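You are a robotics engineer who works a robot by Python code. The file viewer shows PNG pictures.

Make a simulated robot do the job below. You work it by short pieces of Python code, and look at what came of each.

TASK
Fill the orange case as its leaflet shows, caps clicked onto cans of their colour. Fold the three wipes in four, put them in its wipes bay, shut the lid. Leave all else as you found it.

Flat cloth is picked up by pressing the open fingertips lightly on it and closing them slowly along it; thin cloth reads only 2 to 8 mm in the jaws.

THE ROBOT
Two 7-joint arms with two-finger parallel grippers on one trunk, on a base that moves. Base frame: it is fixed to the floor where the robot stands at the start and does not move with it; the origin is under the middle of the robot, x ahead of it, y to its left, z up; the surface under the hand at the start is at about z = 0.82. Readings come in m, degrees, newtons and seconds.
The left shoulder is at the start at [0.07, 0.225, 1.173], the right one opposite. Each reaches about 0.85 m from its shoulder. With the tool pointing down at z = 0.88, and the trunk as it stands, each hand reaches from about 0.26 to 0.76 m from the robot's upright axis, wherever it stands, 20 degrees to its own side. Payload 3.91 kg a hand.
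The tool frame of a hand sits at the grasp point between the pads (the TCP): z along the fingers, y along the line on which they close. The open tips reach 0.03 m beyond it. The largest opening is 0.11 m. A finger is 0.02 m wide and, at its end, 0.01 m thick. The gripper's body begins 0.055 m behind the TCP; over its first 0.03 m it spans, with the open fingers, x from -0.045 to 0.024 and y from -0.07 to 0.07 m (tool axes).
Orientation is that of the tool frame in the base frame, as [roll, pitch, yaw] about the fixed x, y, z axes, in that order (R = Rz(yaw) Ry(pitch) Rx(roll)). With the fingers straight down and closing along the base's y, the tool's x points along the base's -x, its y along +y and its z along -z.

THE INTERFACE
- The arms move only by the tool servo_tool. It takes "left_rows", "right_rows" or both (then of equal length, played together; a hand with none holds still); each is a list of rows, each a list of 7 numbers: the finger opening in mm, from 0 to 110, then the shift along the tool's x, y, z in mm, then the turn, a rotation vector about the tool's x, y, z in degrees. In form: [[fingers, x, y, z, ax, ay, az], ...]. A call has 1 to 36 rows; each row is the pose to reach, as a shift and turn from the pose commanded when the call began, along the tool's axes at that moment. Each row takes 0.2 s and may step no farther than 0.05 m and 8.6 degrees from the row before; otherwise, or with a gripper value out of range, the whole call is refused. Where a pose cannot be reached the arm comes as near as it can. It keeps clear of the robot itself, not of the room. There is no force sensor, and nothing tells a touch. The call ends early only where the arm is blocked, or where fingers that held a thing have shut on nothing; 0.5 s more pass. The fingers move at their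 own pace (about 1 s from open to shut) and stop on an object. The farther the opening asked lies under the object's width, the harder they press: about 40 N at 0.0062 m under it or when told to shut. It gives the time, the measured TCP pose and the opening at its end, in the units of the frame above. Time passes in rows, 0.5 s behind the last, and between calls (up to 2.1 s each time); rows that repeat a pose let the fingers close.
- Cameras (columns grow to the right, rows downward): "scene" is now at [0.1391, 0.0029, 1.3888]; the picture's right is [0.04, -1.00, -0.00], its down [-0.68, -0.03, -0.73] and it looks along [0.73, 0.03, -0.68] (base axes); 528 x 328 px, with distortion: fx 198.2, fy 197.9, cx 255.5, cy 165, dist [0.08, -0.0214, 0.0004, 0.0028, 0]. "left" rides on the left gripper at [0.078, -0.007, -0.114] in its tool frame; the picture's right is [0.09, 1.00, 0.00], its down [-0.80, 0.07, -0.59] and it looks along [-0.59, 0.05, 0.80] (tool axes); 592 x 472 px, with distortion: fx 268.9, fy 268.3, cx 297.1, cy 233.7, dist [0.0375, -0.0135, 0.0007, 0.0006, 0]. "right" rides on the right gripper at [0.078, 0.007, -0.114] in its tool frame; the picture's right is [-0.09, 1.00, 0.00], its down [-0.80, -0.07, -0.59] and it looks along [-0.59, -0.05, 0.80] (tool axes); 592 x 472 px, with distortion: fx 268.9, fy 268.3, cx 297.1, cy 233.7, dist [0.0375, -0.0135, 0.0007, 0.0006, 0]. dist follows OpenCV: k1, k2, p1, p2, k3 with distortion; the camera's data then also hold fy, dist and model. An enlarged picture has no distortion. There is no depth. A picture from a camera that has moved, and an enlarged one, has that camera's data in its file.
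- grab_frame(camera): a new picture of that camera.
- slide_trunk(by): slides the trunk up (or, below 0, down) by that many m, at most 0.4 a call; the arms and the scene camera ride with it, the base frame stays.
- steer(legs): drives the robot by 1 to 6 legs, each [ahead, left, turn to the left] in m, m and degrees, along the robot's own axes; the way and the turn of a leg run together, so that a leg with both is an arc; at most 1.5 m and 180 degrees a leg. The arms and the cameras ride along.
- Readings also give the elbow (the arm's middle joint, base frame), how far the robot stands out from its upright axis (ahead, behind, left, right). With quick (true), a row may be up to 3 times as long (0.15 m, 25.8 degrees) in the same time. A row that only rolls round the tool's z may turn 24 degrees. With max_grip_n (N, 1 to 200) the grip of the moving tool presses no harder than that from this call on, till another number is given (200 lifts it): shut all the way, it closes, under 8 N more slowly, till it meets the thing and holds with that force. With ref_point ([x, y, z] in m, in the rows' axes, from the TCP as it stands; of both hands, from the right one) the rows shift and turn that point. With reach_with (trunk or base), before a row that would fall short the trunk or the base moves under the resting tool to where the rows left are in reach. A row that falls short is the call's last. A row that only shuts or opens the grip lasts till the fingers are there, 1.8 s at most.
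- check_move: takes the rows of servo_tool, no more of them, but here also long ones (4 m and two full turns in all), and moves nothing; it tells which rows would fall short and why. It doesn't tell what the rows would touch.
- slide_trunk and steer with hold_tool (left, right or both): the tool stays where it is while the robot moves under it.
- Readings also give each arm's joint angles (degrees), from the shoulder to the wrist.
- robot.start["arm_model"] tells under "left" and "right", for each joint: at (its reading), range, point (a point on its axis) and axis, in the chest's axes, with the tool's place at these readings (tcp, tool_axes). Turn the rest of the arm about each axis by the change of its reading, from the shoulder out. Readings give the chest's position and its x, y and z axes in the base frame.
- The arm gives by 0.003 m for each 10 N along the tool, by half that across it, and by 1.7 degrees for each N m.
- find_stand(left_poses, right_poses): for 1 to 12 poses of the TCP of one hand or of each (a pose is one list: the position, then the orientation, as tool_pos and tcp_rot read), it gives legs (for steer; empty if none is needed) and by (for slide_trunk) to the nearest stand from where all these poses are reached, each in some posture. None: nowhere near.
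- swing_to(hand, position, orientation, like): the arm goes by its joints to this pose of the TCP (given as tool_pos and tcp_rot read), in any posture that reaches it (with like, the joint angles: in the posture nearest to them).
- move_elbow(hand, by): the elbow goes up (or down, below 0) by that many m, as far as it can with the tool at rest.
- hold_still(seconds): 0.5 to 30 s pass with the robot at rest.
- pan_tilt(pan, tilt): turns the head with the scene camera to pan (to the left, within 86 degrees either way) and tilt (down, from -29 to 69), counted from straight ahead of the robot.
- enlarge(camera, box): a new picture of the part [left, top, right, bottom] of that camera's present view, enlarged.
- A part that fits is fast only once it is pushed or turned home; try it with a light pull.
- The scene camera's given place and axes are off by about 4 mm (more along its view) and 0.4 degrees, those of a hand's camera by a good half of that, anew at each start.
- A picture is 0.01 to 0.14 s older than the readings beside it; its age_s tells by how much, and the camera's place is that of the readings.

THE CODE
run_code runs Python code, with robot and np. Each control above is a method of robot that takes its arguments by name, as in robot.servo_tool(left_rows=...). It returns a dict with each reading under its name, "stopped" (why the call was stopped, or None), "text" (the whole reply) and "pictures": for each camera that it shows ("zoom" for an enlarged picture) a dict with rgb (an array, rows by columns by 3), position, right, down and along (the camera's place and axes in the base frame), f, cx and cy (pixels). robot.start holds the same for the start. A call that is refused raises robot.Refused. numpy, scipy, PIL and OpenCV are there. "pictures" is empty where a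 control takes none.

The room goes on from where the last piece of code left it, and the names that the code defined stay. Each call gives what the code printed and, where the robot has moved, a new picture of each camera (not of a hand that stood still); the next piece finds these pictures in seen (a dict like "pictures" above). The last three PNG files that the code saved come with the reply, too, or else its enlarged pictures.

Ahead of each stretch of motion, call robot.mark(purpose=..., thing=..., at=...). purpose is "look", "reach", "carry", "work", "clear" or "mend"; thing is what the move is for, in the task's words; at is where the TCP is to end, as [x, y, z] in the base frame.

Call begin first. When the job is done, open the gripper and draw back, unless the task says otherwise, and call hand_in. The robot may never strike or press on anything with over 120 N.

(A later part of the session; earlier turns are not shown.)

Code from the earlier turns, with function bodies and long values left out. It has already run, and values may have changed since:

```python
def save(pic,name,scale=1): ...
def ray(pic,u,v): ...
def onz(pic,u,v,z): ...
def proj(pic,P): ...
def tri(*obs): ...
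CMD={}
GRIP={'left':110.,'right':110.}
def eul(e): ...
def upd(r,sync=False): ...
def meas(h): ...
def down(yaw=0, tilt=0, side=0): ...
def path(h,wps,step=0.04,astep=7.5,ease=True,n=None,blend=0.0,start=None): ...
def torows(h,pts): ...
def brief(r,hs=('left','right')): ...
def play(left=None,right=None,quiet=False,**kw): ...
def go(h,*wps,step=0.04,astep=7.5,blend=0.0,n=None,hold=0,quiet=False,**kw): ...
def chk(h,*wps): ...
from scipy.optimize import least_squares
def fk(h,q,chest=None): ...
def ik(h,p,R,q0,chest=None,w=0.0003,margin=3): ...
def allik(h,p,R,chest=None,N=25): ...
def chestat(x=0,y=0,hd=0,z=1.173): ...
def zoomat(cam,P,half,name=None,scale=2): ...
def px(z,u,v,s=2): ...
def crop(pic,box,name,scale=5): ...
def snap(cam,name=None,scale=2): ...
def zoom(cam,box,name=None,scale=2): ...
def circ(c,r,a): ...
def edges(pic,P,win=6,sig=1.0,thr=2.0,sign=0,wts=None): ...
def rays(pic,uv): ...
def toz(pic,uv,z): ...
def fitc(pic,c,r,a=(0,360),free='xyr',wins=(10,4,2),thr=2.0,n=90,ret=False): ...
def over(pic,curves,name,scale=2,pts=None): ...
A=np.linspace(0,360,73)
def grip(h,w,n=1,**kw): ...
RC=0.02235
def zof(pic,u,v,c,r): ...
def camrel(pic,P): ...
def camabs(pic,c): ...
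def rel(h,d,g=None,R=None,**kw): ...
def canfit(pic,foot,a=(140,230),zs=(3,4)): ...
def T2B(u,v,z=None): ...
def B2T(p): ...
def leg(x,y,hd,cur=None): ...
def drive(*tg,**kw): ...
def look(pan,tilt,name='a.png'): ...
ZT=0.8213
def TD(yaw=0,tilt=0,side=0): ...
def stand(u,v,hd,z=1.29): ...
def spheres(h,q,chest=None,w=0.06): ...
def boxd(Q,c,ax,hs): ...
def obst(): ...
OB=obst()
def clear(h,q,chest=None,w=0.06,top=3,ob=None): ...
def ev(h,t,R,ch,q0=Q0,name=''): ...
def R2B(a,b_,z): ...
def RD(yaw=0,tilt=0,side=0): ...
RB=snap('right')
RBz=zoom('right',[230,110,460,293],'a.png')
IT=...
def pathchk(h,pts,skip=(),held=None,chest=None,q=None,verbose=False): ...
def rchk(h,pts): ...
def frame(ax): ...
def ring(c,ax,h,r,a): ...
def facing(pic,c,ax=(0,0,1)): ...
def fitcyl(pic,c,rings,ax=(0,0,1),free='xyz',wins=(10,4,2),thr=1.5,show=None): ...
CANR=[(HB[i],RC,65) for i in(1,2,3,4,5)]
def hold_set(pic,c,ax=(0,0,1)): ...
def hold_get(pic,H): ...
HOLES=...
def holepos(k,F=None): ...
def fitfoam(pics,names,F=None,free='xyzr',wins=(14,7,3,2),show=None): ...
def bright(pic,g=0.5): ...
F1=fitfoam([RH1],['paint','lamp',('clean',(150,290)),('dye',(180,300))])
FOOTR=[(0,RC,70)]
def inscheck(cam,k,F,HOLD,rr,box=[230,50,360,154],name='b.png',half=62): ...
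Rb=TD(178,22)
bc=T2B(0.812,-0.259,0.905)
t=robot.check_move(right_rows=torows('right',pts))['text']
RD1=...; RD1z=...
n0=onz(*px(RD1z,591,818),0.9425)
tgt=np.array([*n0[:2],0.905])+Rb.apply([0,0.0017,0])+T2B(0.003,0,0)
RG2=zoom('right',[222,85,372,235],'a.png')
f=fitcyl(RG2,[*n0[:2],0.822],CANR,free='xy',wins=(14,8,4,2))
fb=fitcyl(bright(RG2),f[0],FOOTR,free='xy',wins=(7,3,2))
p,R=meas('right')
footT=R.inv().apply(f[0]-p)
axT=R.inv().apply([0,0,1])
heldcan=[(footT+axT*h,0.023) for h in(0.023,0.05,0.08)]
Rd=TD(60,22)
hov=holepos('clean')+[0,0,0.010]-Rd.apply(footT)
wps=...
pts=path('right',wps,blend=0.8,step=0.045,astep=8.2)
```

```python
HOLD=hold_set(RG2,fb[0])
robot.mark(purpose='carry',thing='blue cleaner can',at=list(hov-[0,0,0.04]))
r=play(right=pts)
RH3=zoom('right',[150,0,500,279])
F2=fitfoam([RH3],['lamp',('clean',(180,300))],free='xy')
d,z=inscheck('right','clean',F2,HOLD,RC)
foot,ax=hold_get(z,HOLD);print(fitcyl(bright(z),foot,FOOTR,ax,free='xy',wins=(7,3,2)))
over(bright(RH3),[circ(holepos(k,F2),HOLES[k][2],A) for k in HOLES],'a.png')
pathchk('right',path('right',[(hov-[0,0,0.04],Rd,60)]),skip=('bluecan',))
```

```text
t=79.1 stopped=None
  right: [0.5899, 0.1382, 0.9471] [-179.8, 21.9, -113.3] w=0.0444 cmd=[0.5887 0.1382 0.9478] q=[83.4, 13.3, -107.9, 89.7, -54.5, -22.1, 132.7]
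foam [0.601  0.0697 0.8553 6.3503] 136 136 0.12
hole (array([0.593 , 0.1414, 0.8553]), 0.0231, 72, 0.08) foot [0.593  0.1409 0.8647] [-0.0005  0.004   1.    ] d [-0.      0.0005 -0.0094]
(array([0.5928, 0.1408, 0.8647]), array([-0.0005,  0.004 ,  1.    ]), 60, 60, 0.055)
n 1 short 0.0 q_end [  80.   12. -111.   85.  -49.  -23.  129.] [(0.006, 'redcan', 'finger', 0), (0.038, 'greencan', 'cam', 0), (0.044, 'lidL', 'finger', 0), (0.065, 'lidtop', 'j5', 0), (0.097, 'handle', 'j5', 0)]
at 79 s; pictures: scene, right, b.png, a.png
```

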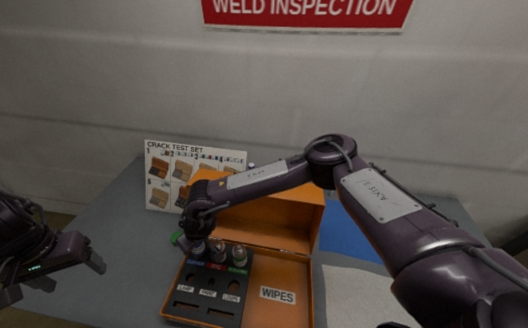

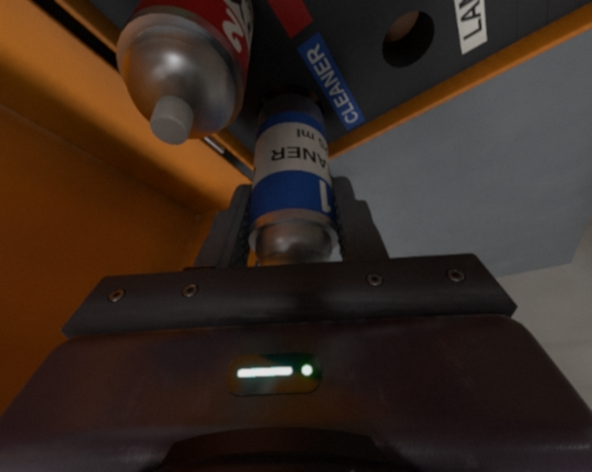

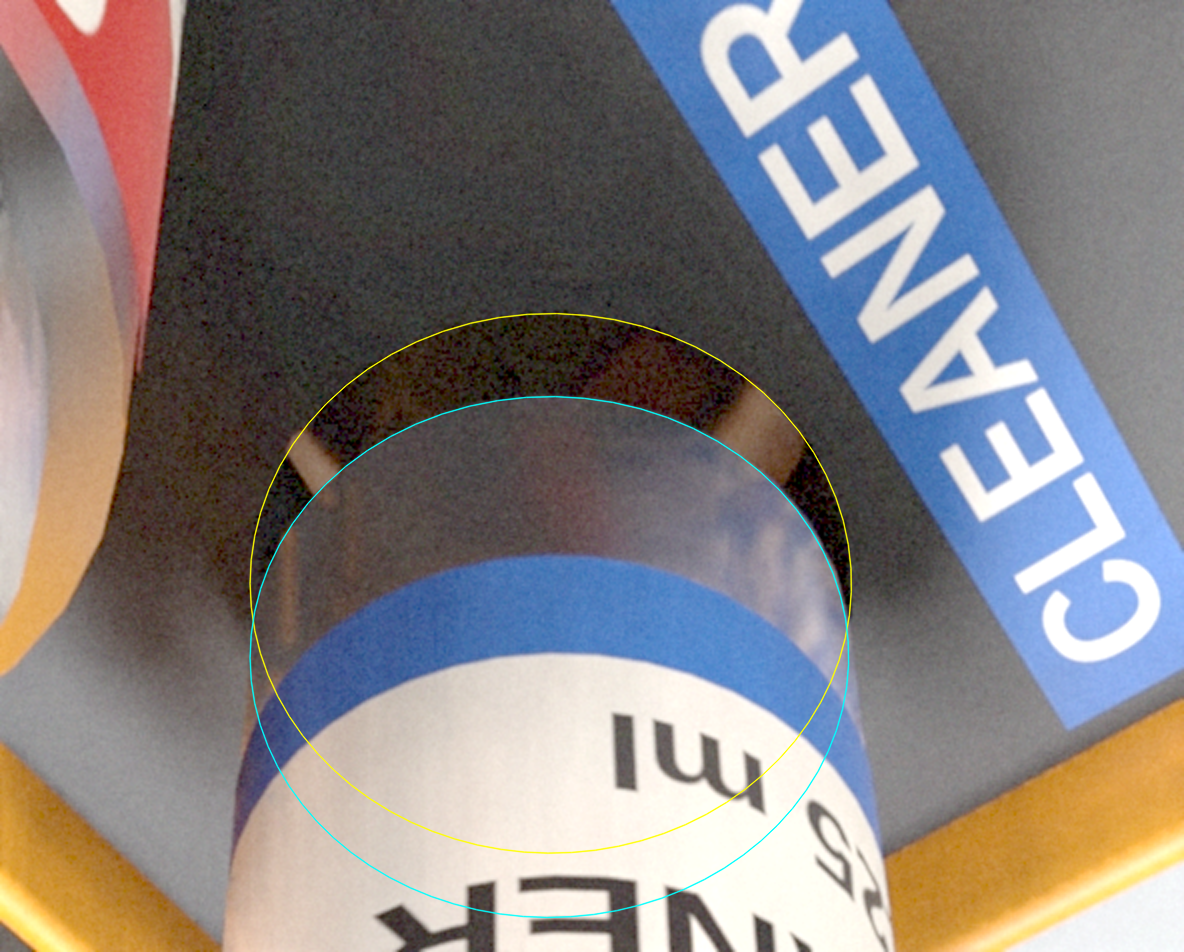

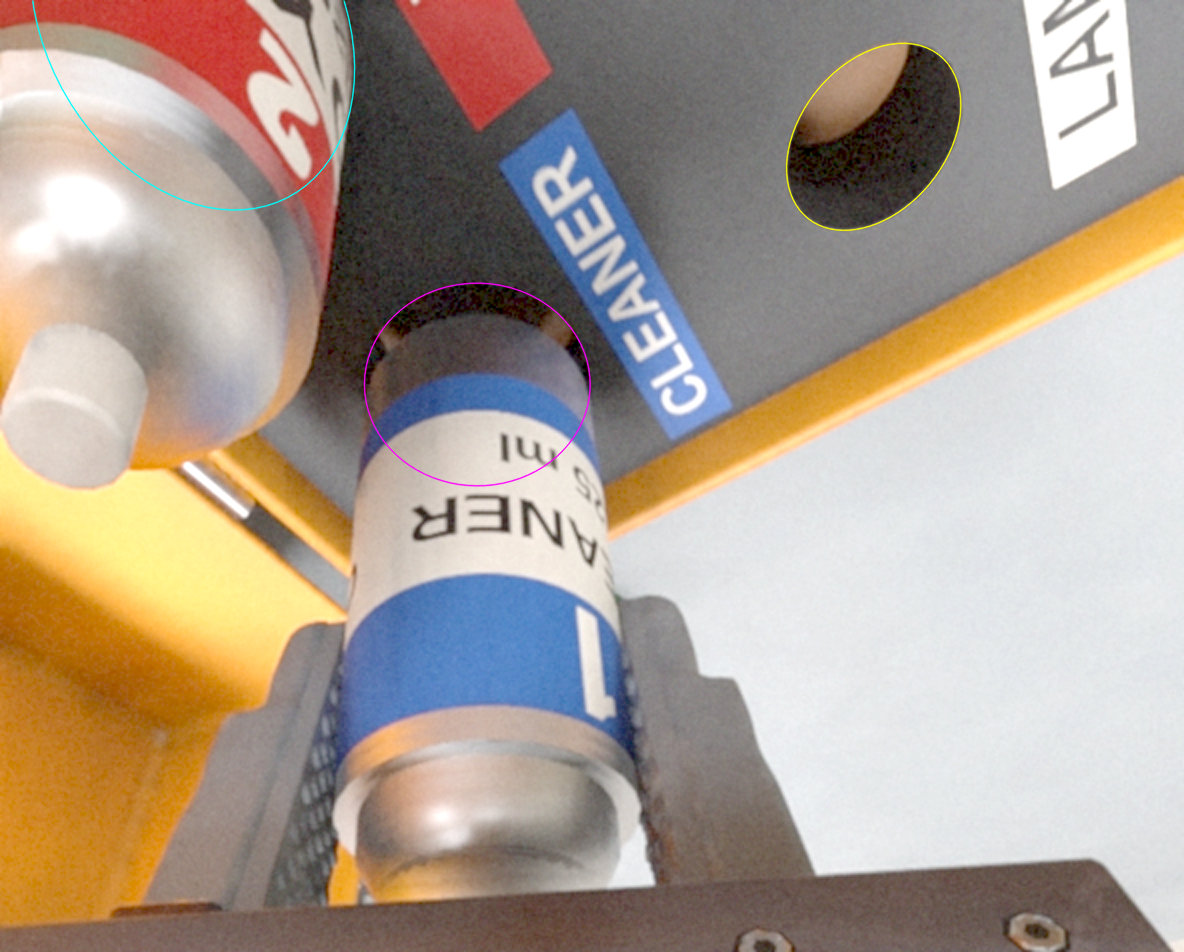

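```python
r=rel('right',[0.0001,0.0004,-0.0078],n=2)
d,z=inscheck('right','clean',F2,HOLD,RC)
if np.hypot(*d[:2])<0.0012:
    p=CMD['right'][0]+[d[0],d[1],0];e0=meas('right')[0][2]-p[2]
    r=go('right',(p+[0,0,-0.0005],),(p+[0,0,-0.010],),step=0.004)
    lag=meas('right')[0][2]-CMD['right'][0][2]-e0;print('lag',lag)
    d,z=inscheck('right','clean',F2,HOLD,RC)
```

```text
t=79.8 stopped=None
  right: [0.5905, 0.139, 0.9395] [-179.9, 21.8, -113.4] w=0.0444 cmd=[0.5888 0.1386 0.94  ] q=[82.6, 12.9, -108.3, 88.7, -53.6, -22.4, 132.0]
hole (array([0.5931, 0.1413, 0.8553]), 0.0231, 79, 0.08) foot [0.5935 0.1416 0.8572] [-0.0001  0.0042  1.    ] d [-0.0004 -0.0003 -0.0019]
t=80.9 stopped=None
  right: [0.5892, 0.1379, 0.929] [-179.8, 21.9, -113.3] w=0.0444 cmd=[0.5884 0.1384 0.93  ] q=[81.4, 12.7, -109.0, 88.0, -52.4, -23.1, 131.1]
lag -0.0004999999999999449
hole (array([0.593 , 0.1412, 0.8553]), 0.0231, 74, 0.09) foot [0.5923 0.1404 0.8466] [-0.0013  0.0045  1.    ] d [0.0007 0.0008 0.0087]
at 81 s; pictures: scene, right, b.png
```

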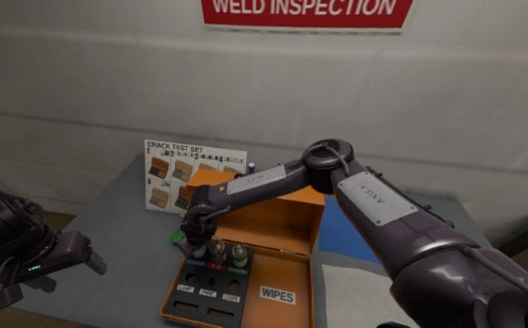

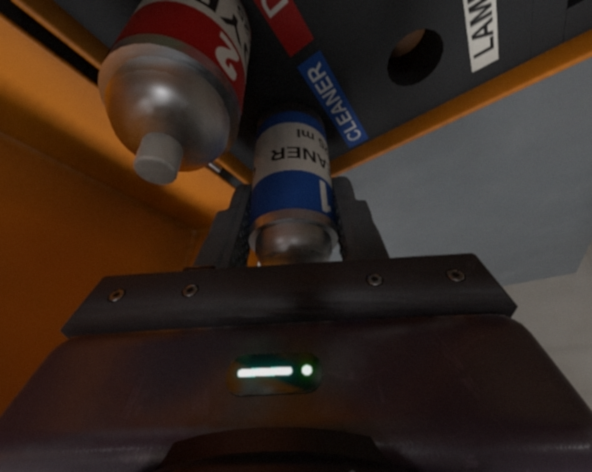

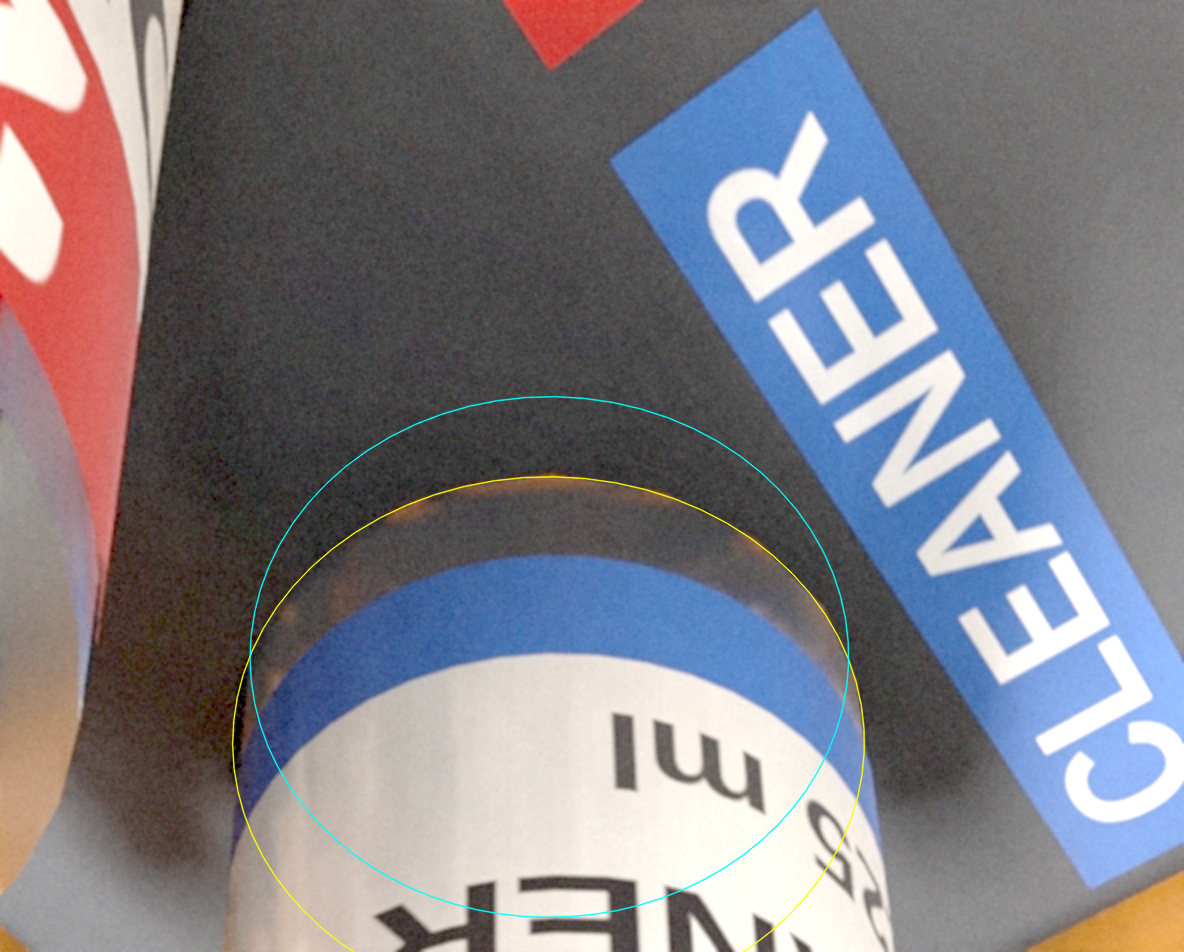

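```python
r=rel('right',[0.0004,0.0005,-0.021],step=0.008)
robot.mark(purpose='clear',thing='blue cleaner can',at=list(T2B(0.56,0.0,1.0)))
r=grip('right',58,quiet=True)
IT['bluecan']=(0.608,0.071,0.023,0.946)
IT['greencap']=(0.643,0.177,0.023,0.857);IT['bluecap']=(0.942,-0.166,0.023,0.857);IT['lamp']=(1.008,-0.036,0.017,0.926)
ba=np.radians(-12.7)
OB['block1']=(np.array([0.714,0.163,0.846]),[[np.cos(ba),np.sin(ba),0],[-np.sin(ba),np.cos(ba),0],[0,0,1]],np.array([0.006,0.037,0.025]))
p,R=CMD['right']
Rr=TD(55,0);rc=T2B(0.895,-0.314,0.856)
wps=[(p+R.apply([0,0,-0.015])+[0,0,0.085],None,58),(T2B(0.54,-0.05,1.01),TD(58,12),62),(T2B(0.56,-0.27,0.985),TD(55,0),66),(T2B(0.595,-0.41,0.975),TD(50,0),70),(T2B(0.72,-0.46,0.975),TD(50,0),72),(T2B(0.86,-0.41,0.96),Rr,72),(rc+[0,0,0.07],Rr,72)]
ptsR=path('right',wps,blend=0.8,step=0.045,astep=8.2)
q=pathchk('right',ptsR,skip=('bluecan',));rchk('right',ptsR)
pathchk('right',path('right',[(rc,Rr,64)],start=ptsR[-1][:2]),skip=('redcap',),q=q)
CMD['left']=meas('left');print(B2T(CMD['left'][0]))
Rl=TD(0,0);gc=T2B(0.643,0.177,0.856)
ptsL=path('left',[(T2B(0.58,0.2,1.0),Rl,72),(gc+[0,0,0.07],Rl,72)],blend=0.8)
q=pathchk('left',ptsL);rchk('left',ptsL)
pathchk('left',path('left',[(gc,Rl,64)],start=ptsL[-1][:2]),skip=('greencap',),q=q)
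```

```text
t=82.1 stopped=None
  right: [0.5897, 0.1391, 0.9086] [-179.8, 21.8, -113.3] w=0.0444 cmd=[0.5888 0.1389 0.909 ] q=[79.2, 11.8, -110.0, 85.2, -49.9, -23.7, 129.0]
n 23 short 0.0 q_end [  83.   45. -111.   51.  -66.   12.   75.] [(0.013, 'redcan', 'finger', 0), (0.031, 'greencan', 'finger', 5), (0.035, 'lidtop', 'body', 1), (0.04, 'lidback', 'body', 20), (0.041, 'lidR', 'body', 20)]
every row is in reach
n 3 short 0.0 q_end [  74.   37. -113.   38.  -58.   16.   74.] [(0.041, 'lidtop', 'fore', 2), (0.042, 'lidR', 'fore', 2), (0.042, 'lidback', 'fore', 2), (0.049, 'paint', 'body', 2), (0.101, 'bluecap', 'body', 2)]
[0.4247 0.2299 1.1   ]
n 9 short 0.0 q_end [  90.    8. -127.   56.  -58.   20.  113.] [(-0.005, 'lidL', 'body', 8), (0.028, 'lidtop', 'j5', 8), (0.035, 'bluecan', 'finger', 7), (0.041, 'greencap', 'finger', 8), (0.055, 'block1', 'finger', 8)]
every row is in reach
n 3 short 0.0 q_end [  80.    3. -131.   43.  -53.   21.  111.] [(-0.008, 'lidL', 'body', 2), (0.017, 'bluecan', 'body', 1), (0.018, 'lidtop', 'j5', 2), (0.044, 'block1', 'body', 2), (0.067, 'lidback', 'body', 2)]
at 83 s; pictures: scene, right
```

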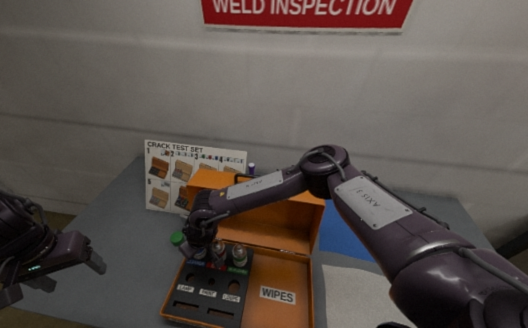

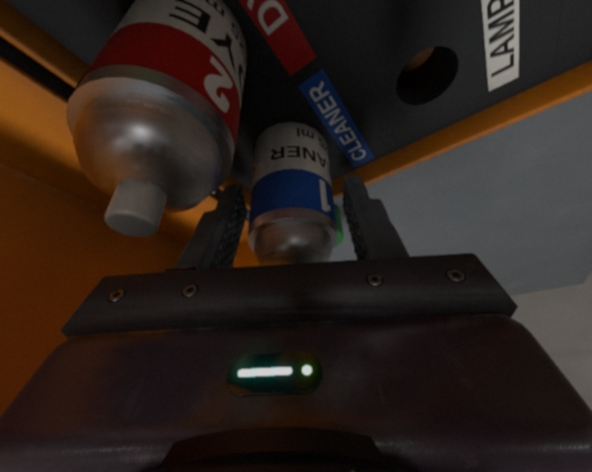

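```python
Rl=TD(-60,10)
ptsL=path('left',[(T2B(0.56,0.23,1.0),TD(-30,5),72),(gc+Rl.apply([0,0,-0.07]),Rl,70)],blend=0.8)
q=pathchk('left',ptsL);
pathchk('left',path('left',[(gc,Rl,64)],start=ptsL[-1][:2]),skip=('greencap',),q=q)
t=robot.check_move(left_rows=torows('left',ptsL))['text'];print(t)
```

```text
n 14 short 0.0 q_end [  94.   15. -133.   63.  -43.   26.   58.] [(0.041, 'block1', 'finger', 13), (0.041, 'greencap', 'finger', 13), (0.051, 'lidL', 'body', 13), (0.057, 'bluecan', 'finger', 13), (0.071, 'lidtop', 'j5', 13)]
n 3 short 0.0 q_end [  83.    9. -135.   51.  -39.   27.   57.] [(0.023, 'block1', 'finger', 2), (0.024, 'bluecan', 'body', 2), (0.035, 'lidL', 'body', 2), (0.057, 'lidtop', 'j5', 2), (0.058, 'leaf', 'finger', 2)]
every row is in reach
at 83 s; pictures: scene
```

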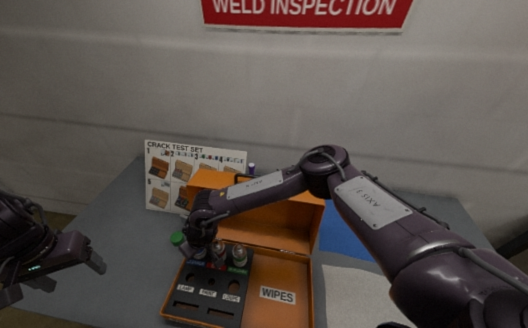

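```python
robot.mark(purpose='reach',thing='green cap (left hand) and red cap (right hand)',at=list(gc))
wait=[(CMD['left'][0],CMD['left'][1],GRIP['left'])]*(len(ptsR)-len(ptsL))
r=play(left=wait+ptsL,right=ptsR)
LC1=snap('left');LC1z=zoomat('left',gc-[0,0,0.015],60,'a.png')
RC2=snap('right');RC2z=zoomat('right',rc-[0,0,0.015],60,'b.png')
```

```text
t=88.7 stopped=None
  left: [0.6145, 0.2613, 0.9239] [179.9, 9.7, 127.0] w=0.0702 cmd=[0.6102 0.2616 0.9249] q=[90.3, 17.1, -125.5, 62.0, -49.7, 21.9, 52.2]
  right: [0.9259, -0.2064, 0.9257] [-179.9, 0.3, -118.4] w=0.0722 cmd=[ 0.9259 -0.2058  0.926 ] q=[83.0, 46.7, -110.3, 54.4, -65.7, 10.3, 76.3]
at 89 s; pictures: scene, right, left, a.png, b.png
```

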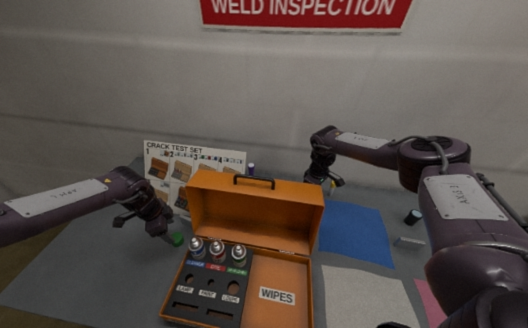

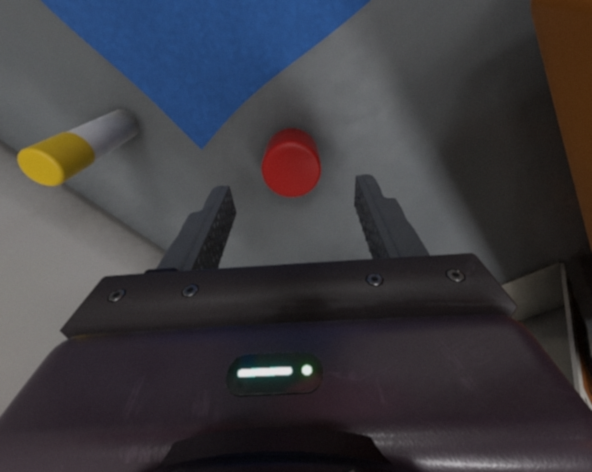

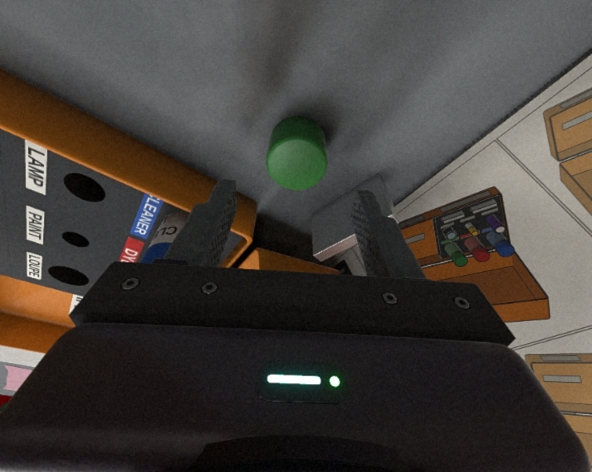

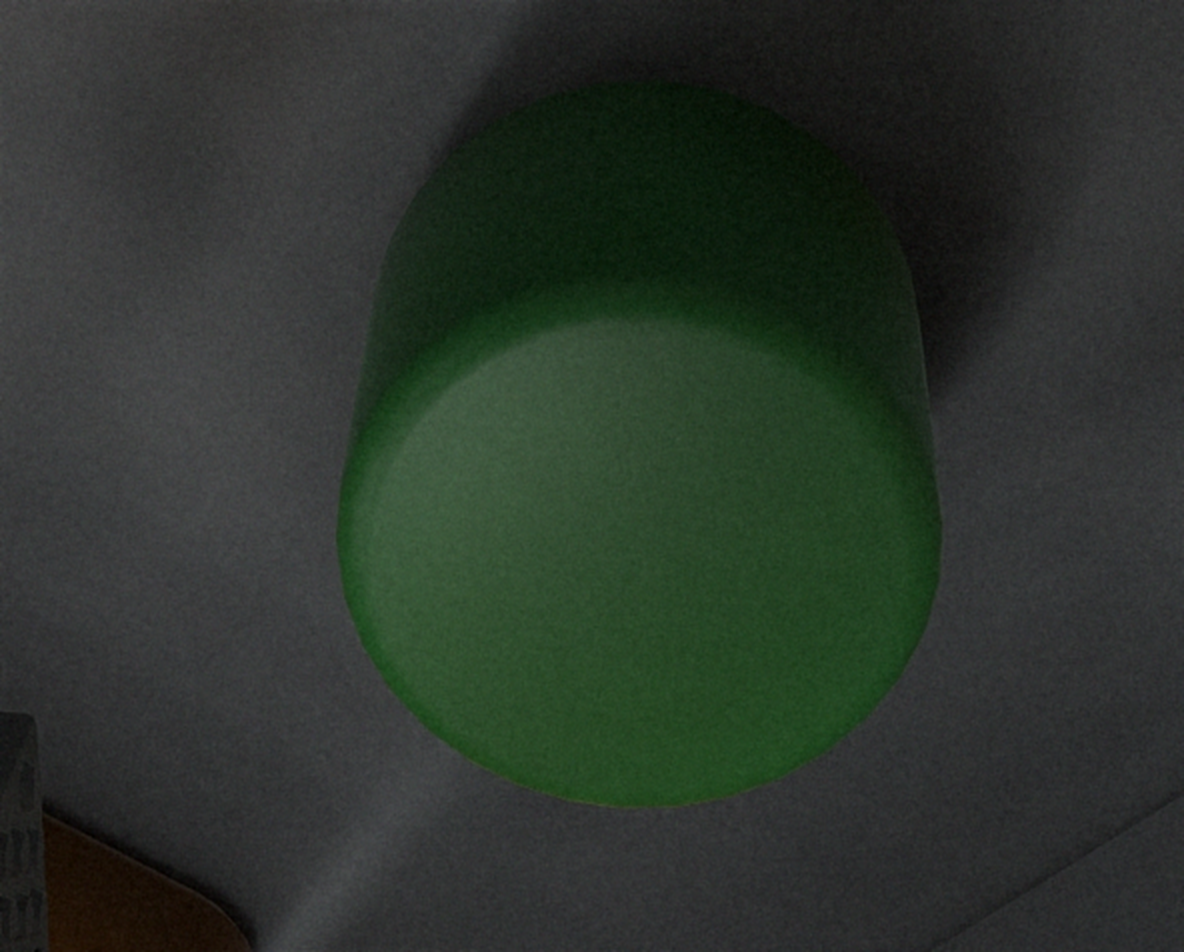

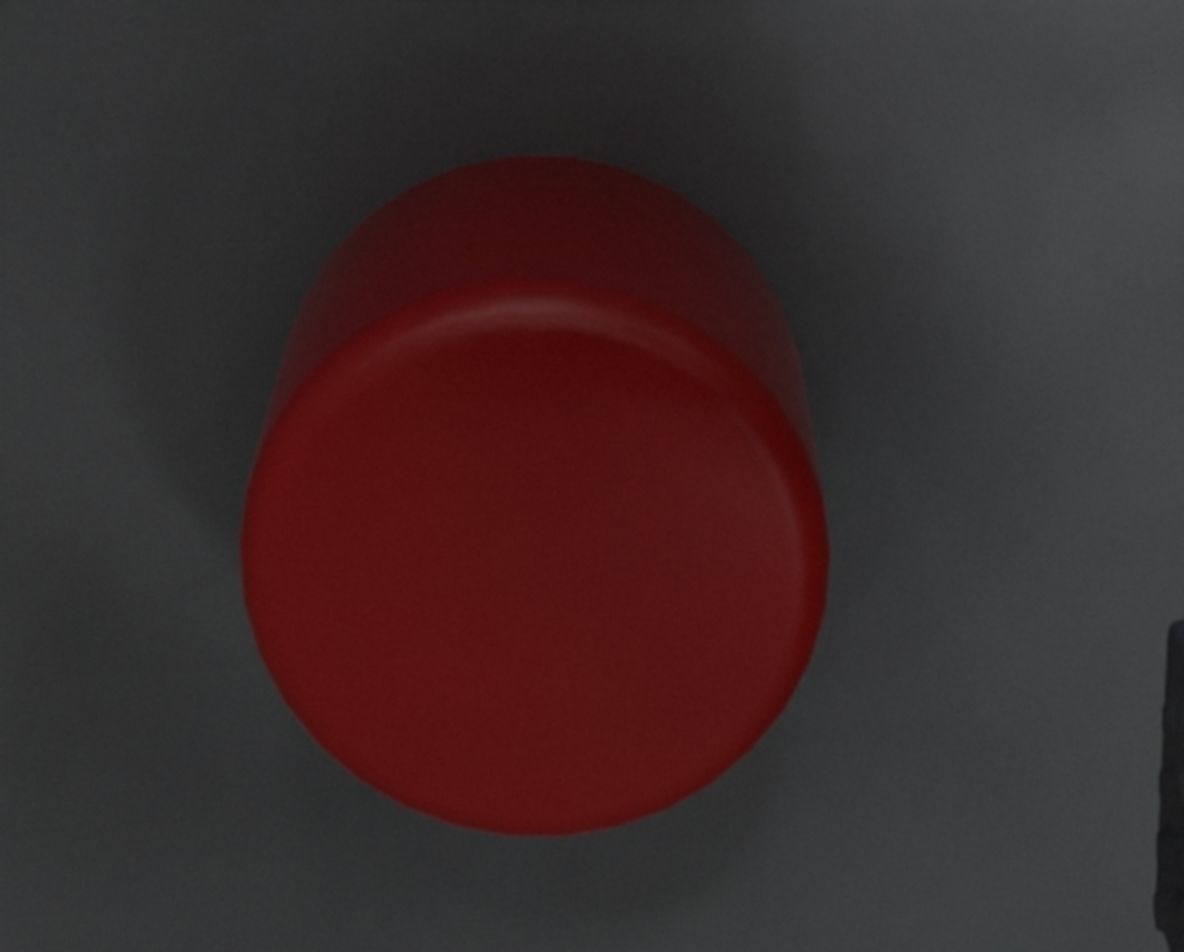

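```python
def capfit(z,c0,zt,rr=None):
    a0=facing(z,c0)
    b_=fitc(bright(z),[*c0[:2],zt],0.0225,a=(a0-72,a0+72),free='xyr' if rr is None else 'xy',wins=(20,10,4,2),thr=1.5)
    t=fitc(bright(z),[*b_[0][:2],zt+0.032],0.0222,a=(a0+90,a0+270),free='xyr',wins=(20,10,4,2),thr=1.5)
    print(b_,t,B2T(b_[0]));return b_[0],b_[1]
g0=onz(*px(LC1z,640,545),0.853);cg,rg_=capfit(LC1z,g0,ZT)
r0=onz(*px(RC2z,536,560),0.854);cr,rr_=capfit(RC2z,r0,0.822)
over(bright(LC1z),[circ(cg,rg_,A),circ(cg+[0,0,0.031],rg_,A)],'a.png',1)
over(bright(RC2z),[circ(cr,rr_,A),circ(cr+[0,0,0.031],rr_,A)],'b.png',1)
```

```text
(array([0.6211, 0.2539, 0.8213]), np.float64(0.02229), 87, 0.05) (array([0.6206, 0.2544, 0.8533]), np.float64(0.02187), 90, 0.04) [0.6468 0.1786 0.8213]
(array([ 0.9315, -0.2051,  0.822 ]), np.float64(0.02226), 90, 0.03) (array([ 0.931 , -0.2057,  0.854 ]), np.float64(0.02175), 90, 0.03) [ 0.9007 -0.314   0.822 ]
at 89 s; pictures: a.png, b.png
```

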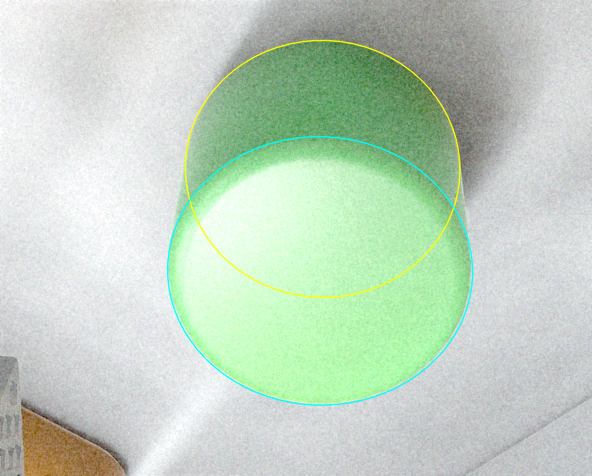

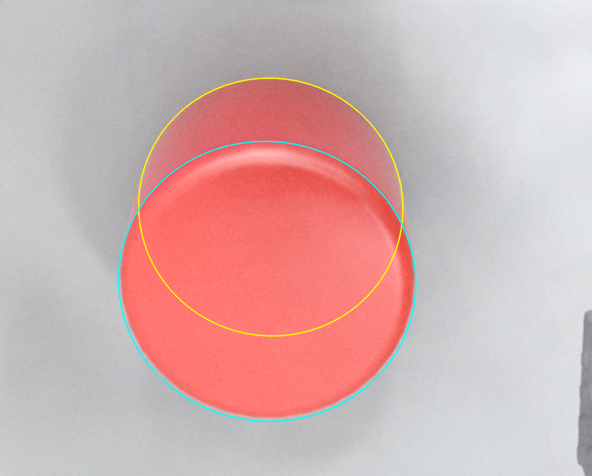

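```python
def sync(*hs):
    for h in hs: CMD[h]=meas(h)
sync('left','right')
tl=np.array([*cg[:2],0.8395])-Rl.apply([-0.002,0,0.017])
tr=np.array([*cr[:2],0.8555])+Rr.apply([0,0.002,0])
print(tl,tr)
ptsL=path('left',[(tl+Rl.apply([0,0,-0.04]),Rl,66),(tl,Rl,62)],n=5)
ptsR=path('right',[(tr+[0,0,0.04],Rr,66),(tr,Rr,62)],n=5)
r=play(left=ptsL,right=ptsR)
r=play(left=[(tl,Rl,30)],right=[(tr,Rr,30)],max_grip_n=40)
LG3=zoom('left',[222,110,372,260],'a.png');RG3=zoom('right',[222,110,372,260],'b.png')
```

```text
[0.6182 0.2578 0.8559] [ 0.9297 -0.2042  0.8555]
t=91.2 stopped=None
  left: [0.6176, 0.2566, 0.8569] [-179.8, 10.2, 126.5] w=0.0612 cmd=[0.6182 0.2578 0.8559] q=[80.0, 12.0, -124.4, 49.4, -47.1, 21.7, 47.0]
  right: [0.9294, -0.2045, 0.8559] [179.8, -0.3, -118.3] w=0.0614 cmd=[ 0.9297 -0.2042  0.8555] q=[73.6, 37.5, -111.4, 38.6, -59.3, 15.0, 73.1]
t=92.0 stopped=None
  left: [0.6177, 0.2566, 0.8573] [-179.8, 10.2, 126.5] w=0.0393 cmd=[0.6182 0.2578 0.8559] q=[80.0, 11.8, -124.5, 49.1, -47.2, 21.9, 47.0]
  right: [0.9293, -0.2046, 0.8574] [-179.9, 0.0, -118.3] w=0.0393 cmd=[ 0.9297 -0.2042  0.8555] q=[73.7, 38.0, -111.1, 39.4, -59.2, 14.3, 73.3]
at 92 s; pictures: scene, right, left, a.png, b.png
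```

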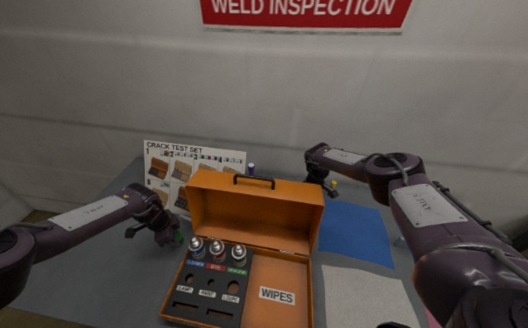

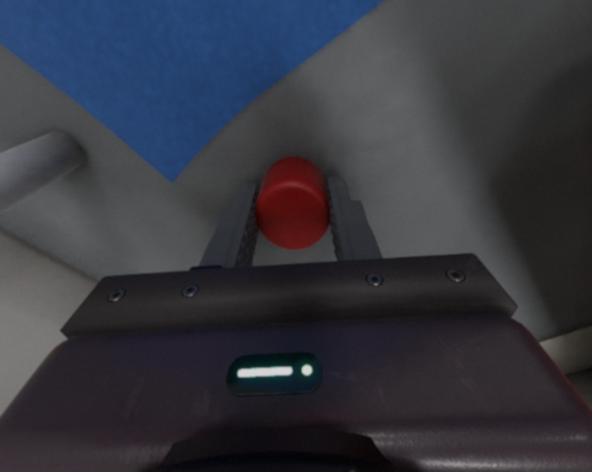

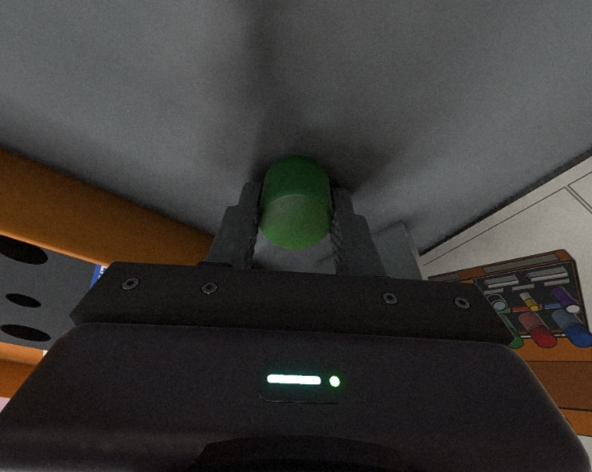

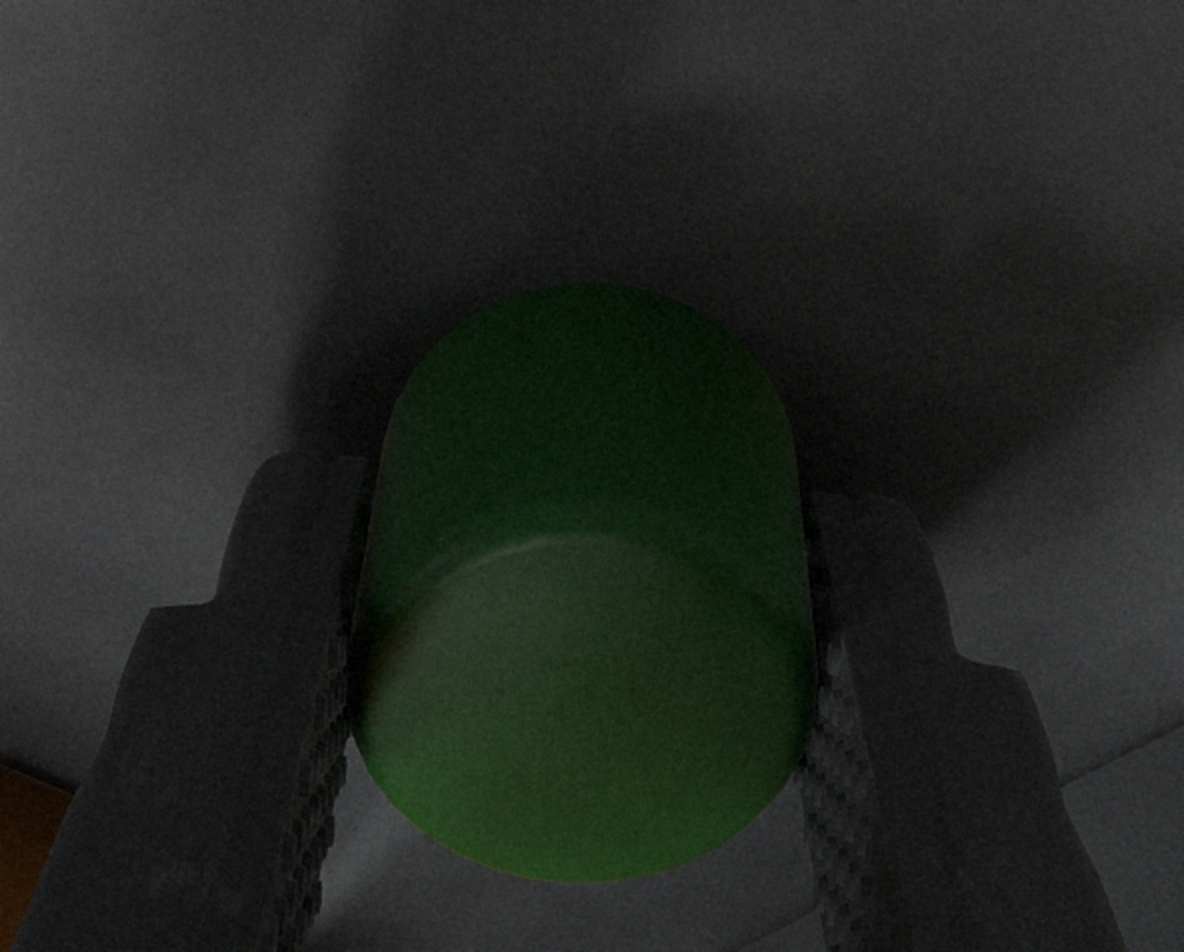

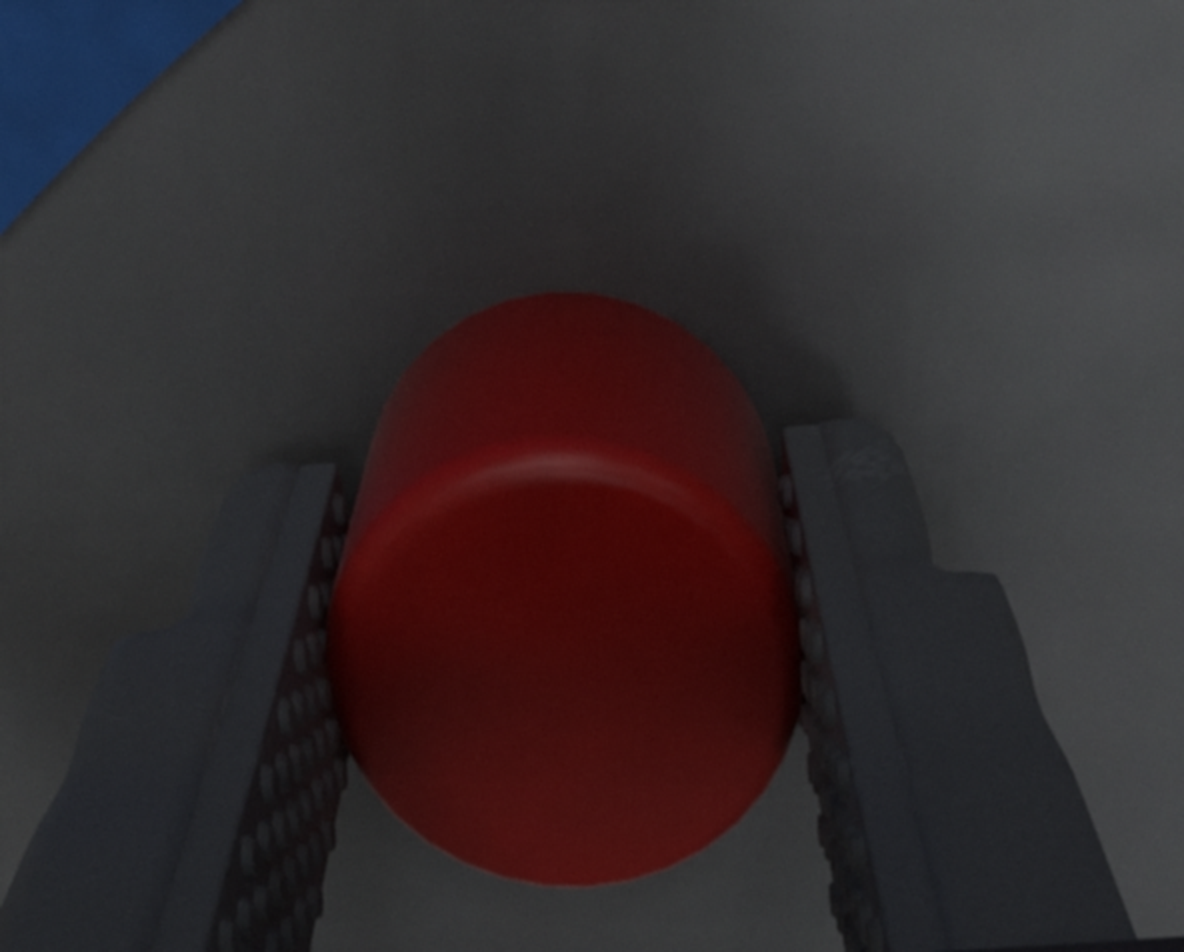

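```python
RP=0.0223
CAPR=[(0,RP,65),(0.031,0.0220,60,180)]
fl=fitcyl(bright(LG3),cg,CAPR[:1],free='xy',wins=(14,8,4,2));print(fl,fitcyl(bright(LG3),cg,CAPR[1:],free='xy',wins=(14,8,4,2)))
fr=fitcyl(bright(RG3),cr,CAPR[:1],free='xy',wins=(14,8,4,2));print(fr,fitcyl(bright(RG3),cr,CAPR[1:],free='xy',wins=(14,8,4,2)))
print('before',fitcyl(bright(LC1z),cg,CAPR[1:],free='xy'),fitcyl(bright(RC2z),cr,CAPR[1:],free='xy'))
HL=hold_set(LG3,fl[0]);HR=hold_set(RG3,fr[0])
def intool(h,c,ax=(0,0,1)):
    p,R=meas(h);return R.inv().apply(c-p),R.inv().apply(ax)
fL,aL=intool('left',fl[0]);fR,aR=intool('right',fr[0]);print(fL,aL,fR,aR)
del IT['greencap'],IT['redcap']
Rd=TD(-10,10)
DEVL=np.array([0.6105,-0.0015,0.9186])
hov=DEVL+[0,0,0.033]-Rd.apply(fL);print(B2T(hov))
p=CMD['left'][0]
wps=[(p+Rl.apply([0,0,-0.05]),),(T2B(0.59,0.19,0.99),TD(-50,10)),(T2B(0.55,0.06,1.01),TD(-25,10)),(T2B(0.58,-0.07,1.01),Rd),(hov+[0,0,0.015],Rd),(hov,Rd)]
ptsL=path('left',wps,blend=0.8,step=0.04)
q=pathchk('left',ptsL,held=[(fL+aL*0.016,0.027)]);rchk('left',ptsL)
pathchk('left',path('left',[(hov-[0,0,0.035],Rd,56)],start=ptsL[-1][:2]),skip=('greencan',),q=q)
```

```text
(array([0.6216, 0.2552, 0.8213]), array([0., 0., 1.]), 42, 42, 0.108) (array([0.6218, 0.2548, 0.8213]), array([0., 0., 1.]), 34, 37, 0.126)
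(array([ 0.9326, -0.2062,  0.822 ]), array([0., 0., 1.]), 31, 32, 0.079) (array([ 0.929 , -0.2041,  0.822 ]), array([0., 0., 1.]), 31, 32, 0.094)
before (array([0.621 , 0.2539, 0.8213]), array([0., 0., 1.]), 60, 60, 0.042) (array([ 0.9312, -0.2055,  0.822 ]), array([0., 0., 1.]), 60, 60, 0.04)
[0.003  0.0025 0.036 ] [-0.1771 -0.0034 -0.9842] [-0.0002 -0.0036  0.0354] [-0.     -0.0017 -1.    ]
[ 0.6023 -0.0756  0.9876]
n 13 short 0.0 q_end [  89.    3. -105.   91.  -68.   -8.  137.] [(-0.005, 'greencan', 'held', 12), (0.02, 'bluecan', 'held', 6), (0.02, 'redcan', 'held', 9), (0.037, 'block1', 'finger', 0), (0.044, 'lidL', 'body', 0)]
every row is in reach
n 1 short 0.0 q_end [  86.    2. -108.   88.  -64.  -10.  134.] [(0.005, 'redcan', 'finger', 0), (0.061, 'lidtop', 'body', 0), (0.076, 'bluecan', 'finger', 0), (0.087, 'handle', 'body', 0), (0.124, 'lidL', 'body', 0)]
at 92 s; pictures: scene
```

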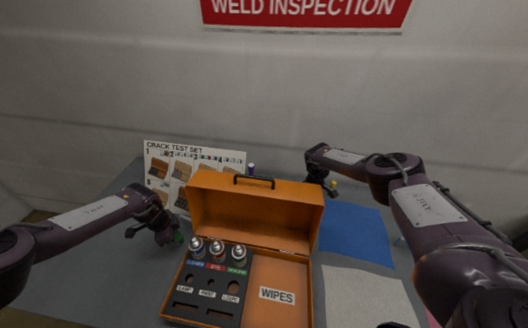

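```python
def refit(z,c,rings,ax=(0,0,1),free='xy',thr=1.0):
    for i in range(2): 
        f=fitcyl(z,c,rings,ax,free=free,wins=(12,8,5,3,2) if i==0 else (6,3,2),thr=thr);c=f[0];ax=f[1]
    return f
for z,c in((LG3,cg),(RG3,cr)):
    zb=bright(z,0.7)
    print(refit(zb,c,CAPR[:1]),refit(zb,c,CAPR[1:]),refit(zb,c,CAPR,free='xyz'),refit(zb,c,CAPR,free='xyt'),sep='\n')
over(bright(RG3),[circ(cr,RP,A),circ(cr+[0,0,0.031],0.022,A)],'b.png',1)
over(bright(LG3),[circ(cg,RP,A),circ(cg+[0,0,0.031],0.022,A)],'a.png',1)
```

```text
(array([0.6216, 0.2554, 0.8213]), array([0., 0., 1.]), 47, 47, 0.088)
(array([0.6218, 0.2548, 0.8213]), array([0., 0., 1.]), 41, 42, 0.093)
(array([0.6214, 0.2554, 0.8219]), array([0., 0., 1.]), 85, 88, 0.119)
(array([0.6225, 0.252 , 0.8213]), array([-0.2012,  0.1552,  0.9672]), 90, 90, 0.105)
(array([ 0.9321, -0.2054,  0.822 ]), array([0., 0., 1.]), 30, 30, 0.107)
(array([ 0.929 , -0.2041,  0.822 ]), array([0., 0., 1.]), 31, 31, 0.078)
(array([ 0.9317, -0.204 ,  0.8196]), array([0., 0., 1.]), 60, 62, 0.11)
(array([ 0.9328, -0.2048,  0.822 ]), array([-0.1642, -0.0283,  0.986 ]), 83, 83, 0.088)
at 92 s; pictures: b.png, a.png
```

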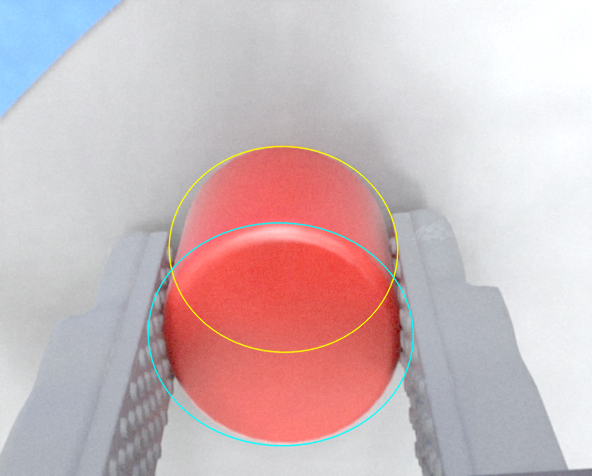

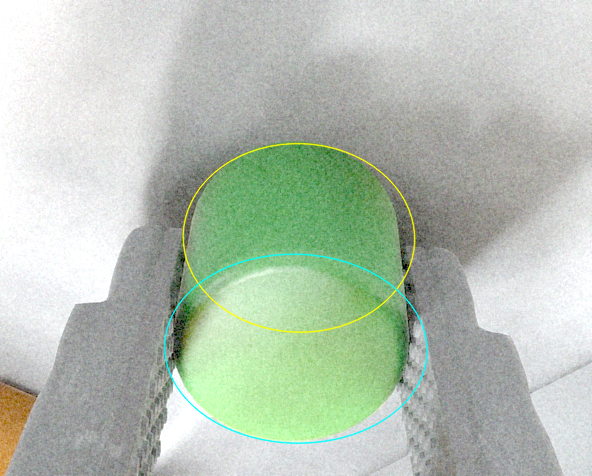

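```python
robot.mark(purpose='mend',thing='green and red caps (grip too hard)',at=list(tl))
r=play(left=[(tl,Rl,30)]*3,right=[(tr,Rr,30)]*3,max_grip_n=10)
LG3=zoom('left',[222,110,372,260]);RG3=zoom('right',[222,110,372,260])
over(bright(RG3),[circ(cr,RP,A),circ(cr+[0,0,0.031],0.022,A)],'b.png',1)
over(bright(LG3),[circ(cg,RP,A),circ(cg+[0,0,0.031],0.022,A)],'a.png',1)
```

```text
t=93.1 stopped=None
  left: [0.6176, 0.257, 0.8573] [-179.8, 10.1, 126.4] w=0.0416 cmd=[0.6182 0.2578 0.8559] q=[80.0, 11.7, -124.5, 49.0, -47.3, 22.0, 46.9]
  right: [0.9286, -0.2045, 0.8575] [-179.7, -0.1, -118.3] w=0.0414 cmd=[ 0.9297 -0.2042  0.8555] q=[73.8, 38.2, -110.9, 40.1, -59.2, 13.8, 73.5]
at 93 s; pictures: scene, b.png, a.png
```

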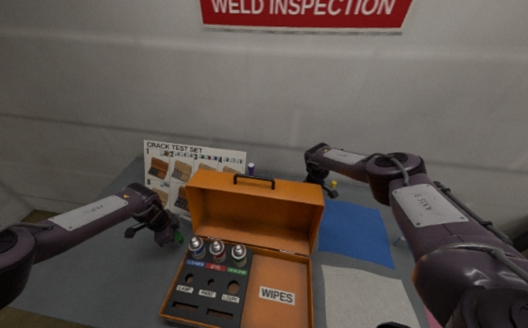

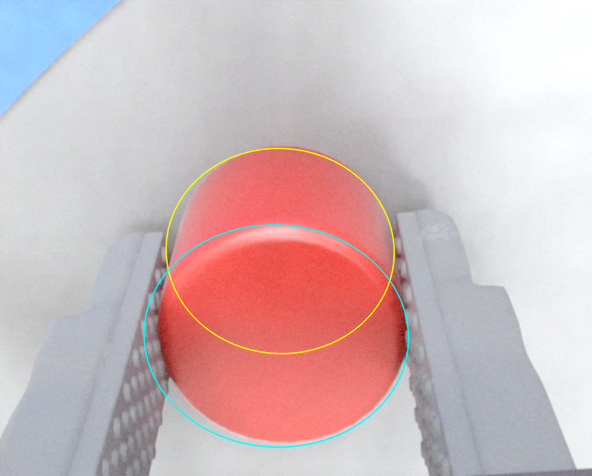

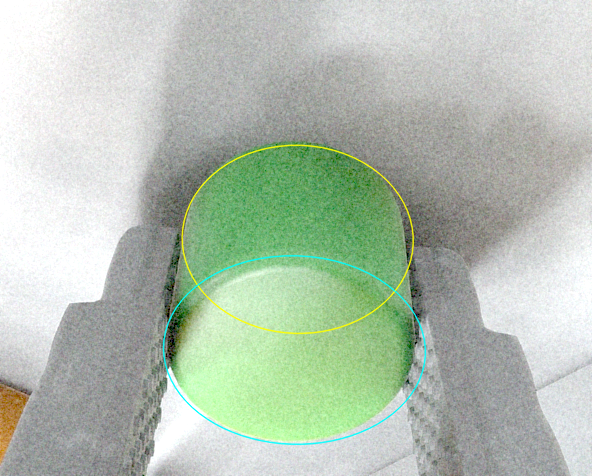

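```python
def ell(c,ax,yd,h,rx,ry,a):
    ax=np.array(ax,float);e2=yd-ax*(yd@ax);e2/=np.linalg.norm(e2);e1=np.cross(e2,ax);a=np.radians(np.asarray(a,float))
    return np.array(c)+ax*h+rx*np.cos(a)[:,None]*e1+ry*np.sin(a)[:,None]*e2
def fitell(pic,c,ax,yd,h,rx,ry,a0,half,wins=(10,6,3,2),thr=1.0):
    c=np.array(c,float);ax=np.array(ax,float);e2=yd-ax*(yd@ax);e2/=np.linalg.norm(e2);e1=np.cross(e2,ax)
    for w in wins:
        E=edges(pic,ell(c,ax,yd,h,rx,ry,np.linspace(a0-half,a0+half,70)),w,thr=thr);o,d=rays(pic,E)
        p0=c+ax*h;Q=o+d*(((p0-o)@ax)/(d@ax))[:,None]-p0;X=Q@e1*1000;Y=Q@e2*1000
        s=least_squares(lambda x:(np.hypot((X-x[0])/(rx*1000),(Y-x[1])/x[2])-1)*22,[0,0,ry*1000],loss='cauchy',f_scale=0.2)
        c=c+(e1*s.x[0]+e2*s.x[1])/1000;ry=s.x[2]/1000
    return c,round(ry,4),int((np.abs(s.fun)<0.4).sum()),round(float(np.median(np.abs(s.fun))),2)
def capin(h,z,c,ax=np.array([0,0,1.])):
    yd=meas(h)[1].apply([0,1,0]);zb=bright(z,0.7)
    b_=fitell(zb,c,ax,yd,0,RP,0.021,180,68);t=fitell(zb,c,ax,yd,0.031,0.022,0.021,0,62)
    print(h,'bottom',b_,'top',t);return b_[0],t[0]
bl,tl_=capin('left',LG3,cg);br,tr_=capin('right',RG3,cr)
HL=hold_set(LG3,bl);HR=hold_set(RG3,br)
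fL,aL=intool('left',bl);fR,aR=intool('right',br);print(fL,aL,fR,aR)
```

```text
left bottom (array([0.6201, 0.254 , 0.8213]), np.float64(0.0211), 65, 0.05) top (array([0.62  , 0.2542, 0.8213]), np.float64(0.0205), 70, 0.06)
right bottom (array([ 0.9304, -0.2048,  0.822 ]), np.float64(0.0211), 70, 0.02) top (array([ 0.93  , -0.2055,  0.822 ]), np.float64(0.0204), 70, 0.03)
[0.0025 0.0004 0.0361] [-0.1754 -0.0034 -0.9845] [-0.0006 -0.0016  0.0355] [ 0.0017 -0.0052 -1.    ]
at 93 s; pictures: none, as the robot has not moved
```

```python
sync('left')
Rd=TD(-10,10)
hov=DEVL+[0,0,0.035]-Rd.apply(fL)
p=CMD['left'][0]
wps=[(p+Rl.apply([0,0,-0.05]),),(T2B(0.59,0.19,0.99),TD(-50,10)),(T2B(0.55,0.06,1.01),TD(-25,10)),(T2B(0.58,-0.07,1.01),Rd),(hov+[0,0,0.012],Rd),(hov,Rd)]
ptsL=path('left',wps,blend=0.8,step=0.04)
robot.mark(purpose='carry',thing='green cap',at=list(hov-[0,0,0.035]))
r=play(left=ptsL)
LH=zoom('left',[212,50,382,220],'a.png')
```

```text
t=96.8 stopped=None
  left: [0.6072, -0.0016, 0.9889] [179.9, 10.2, 176.7] w=0.0419 cmd=[ 0.6067 -0.0017  0.9896] q=[89.0, 4.2, -104.7, 91.9, -68.2, -9.3, 136.8]
at 97 s; pictures: scene, left, a.png
```

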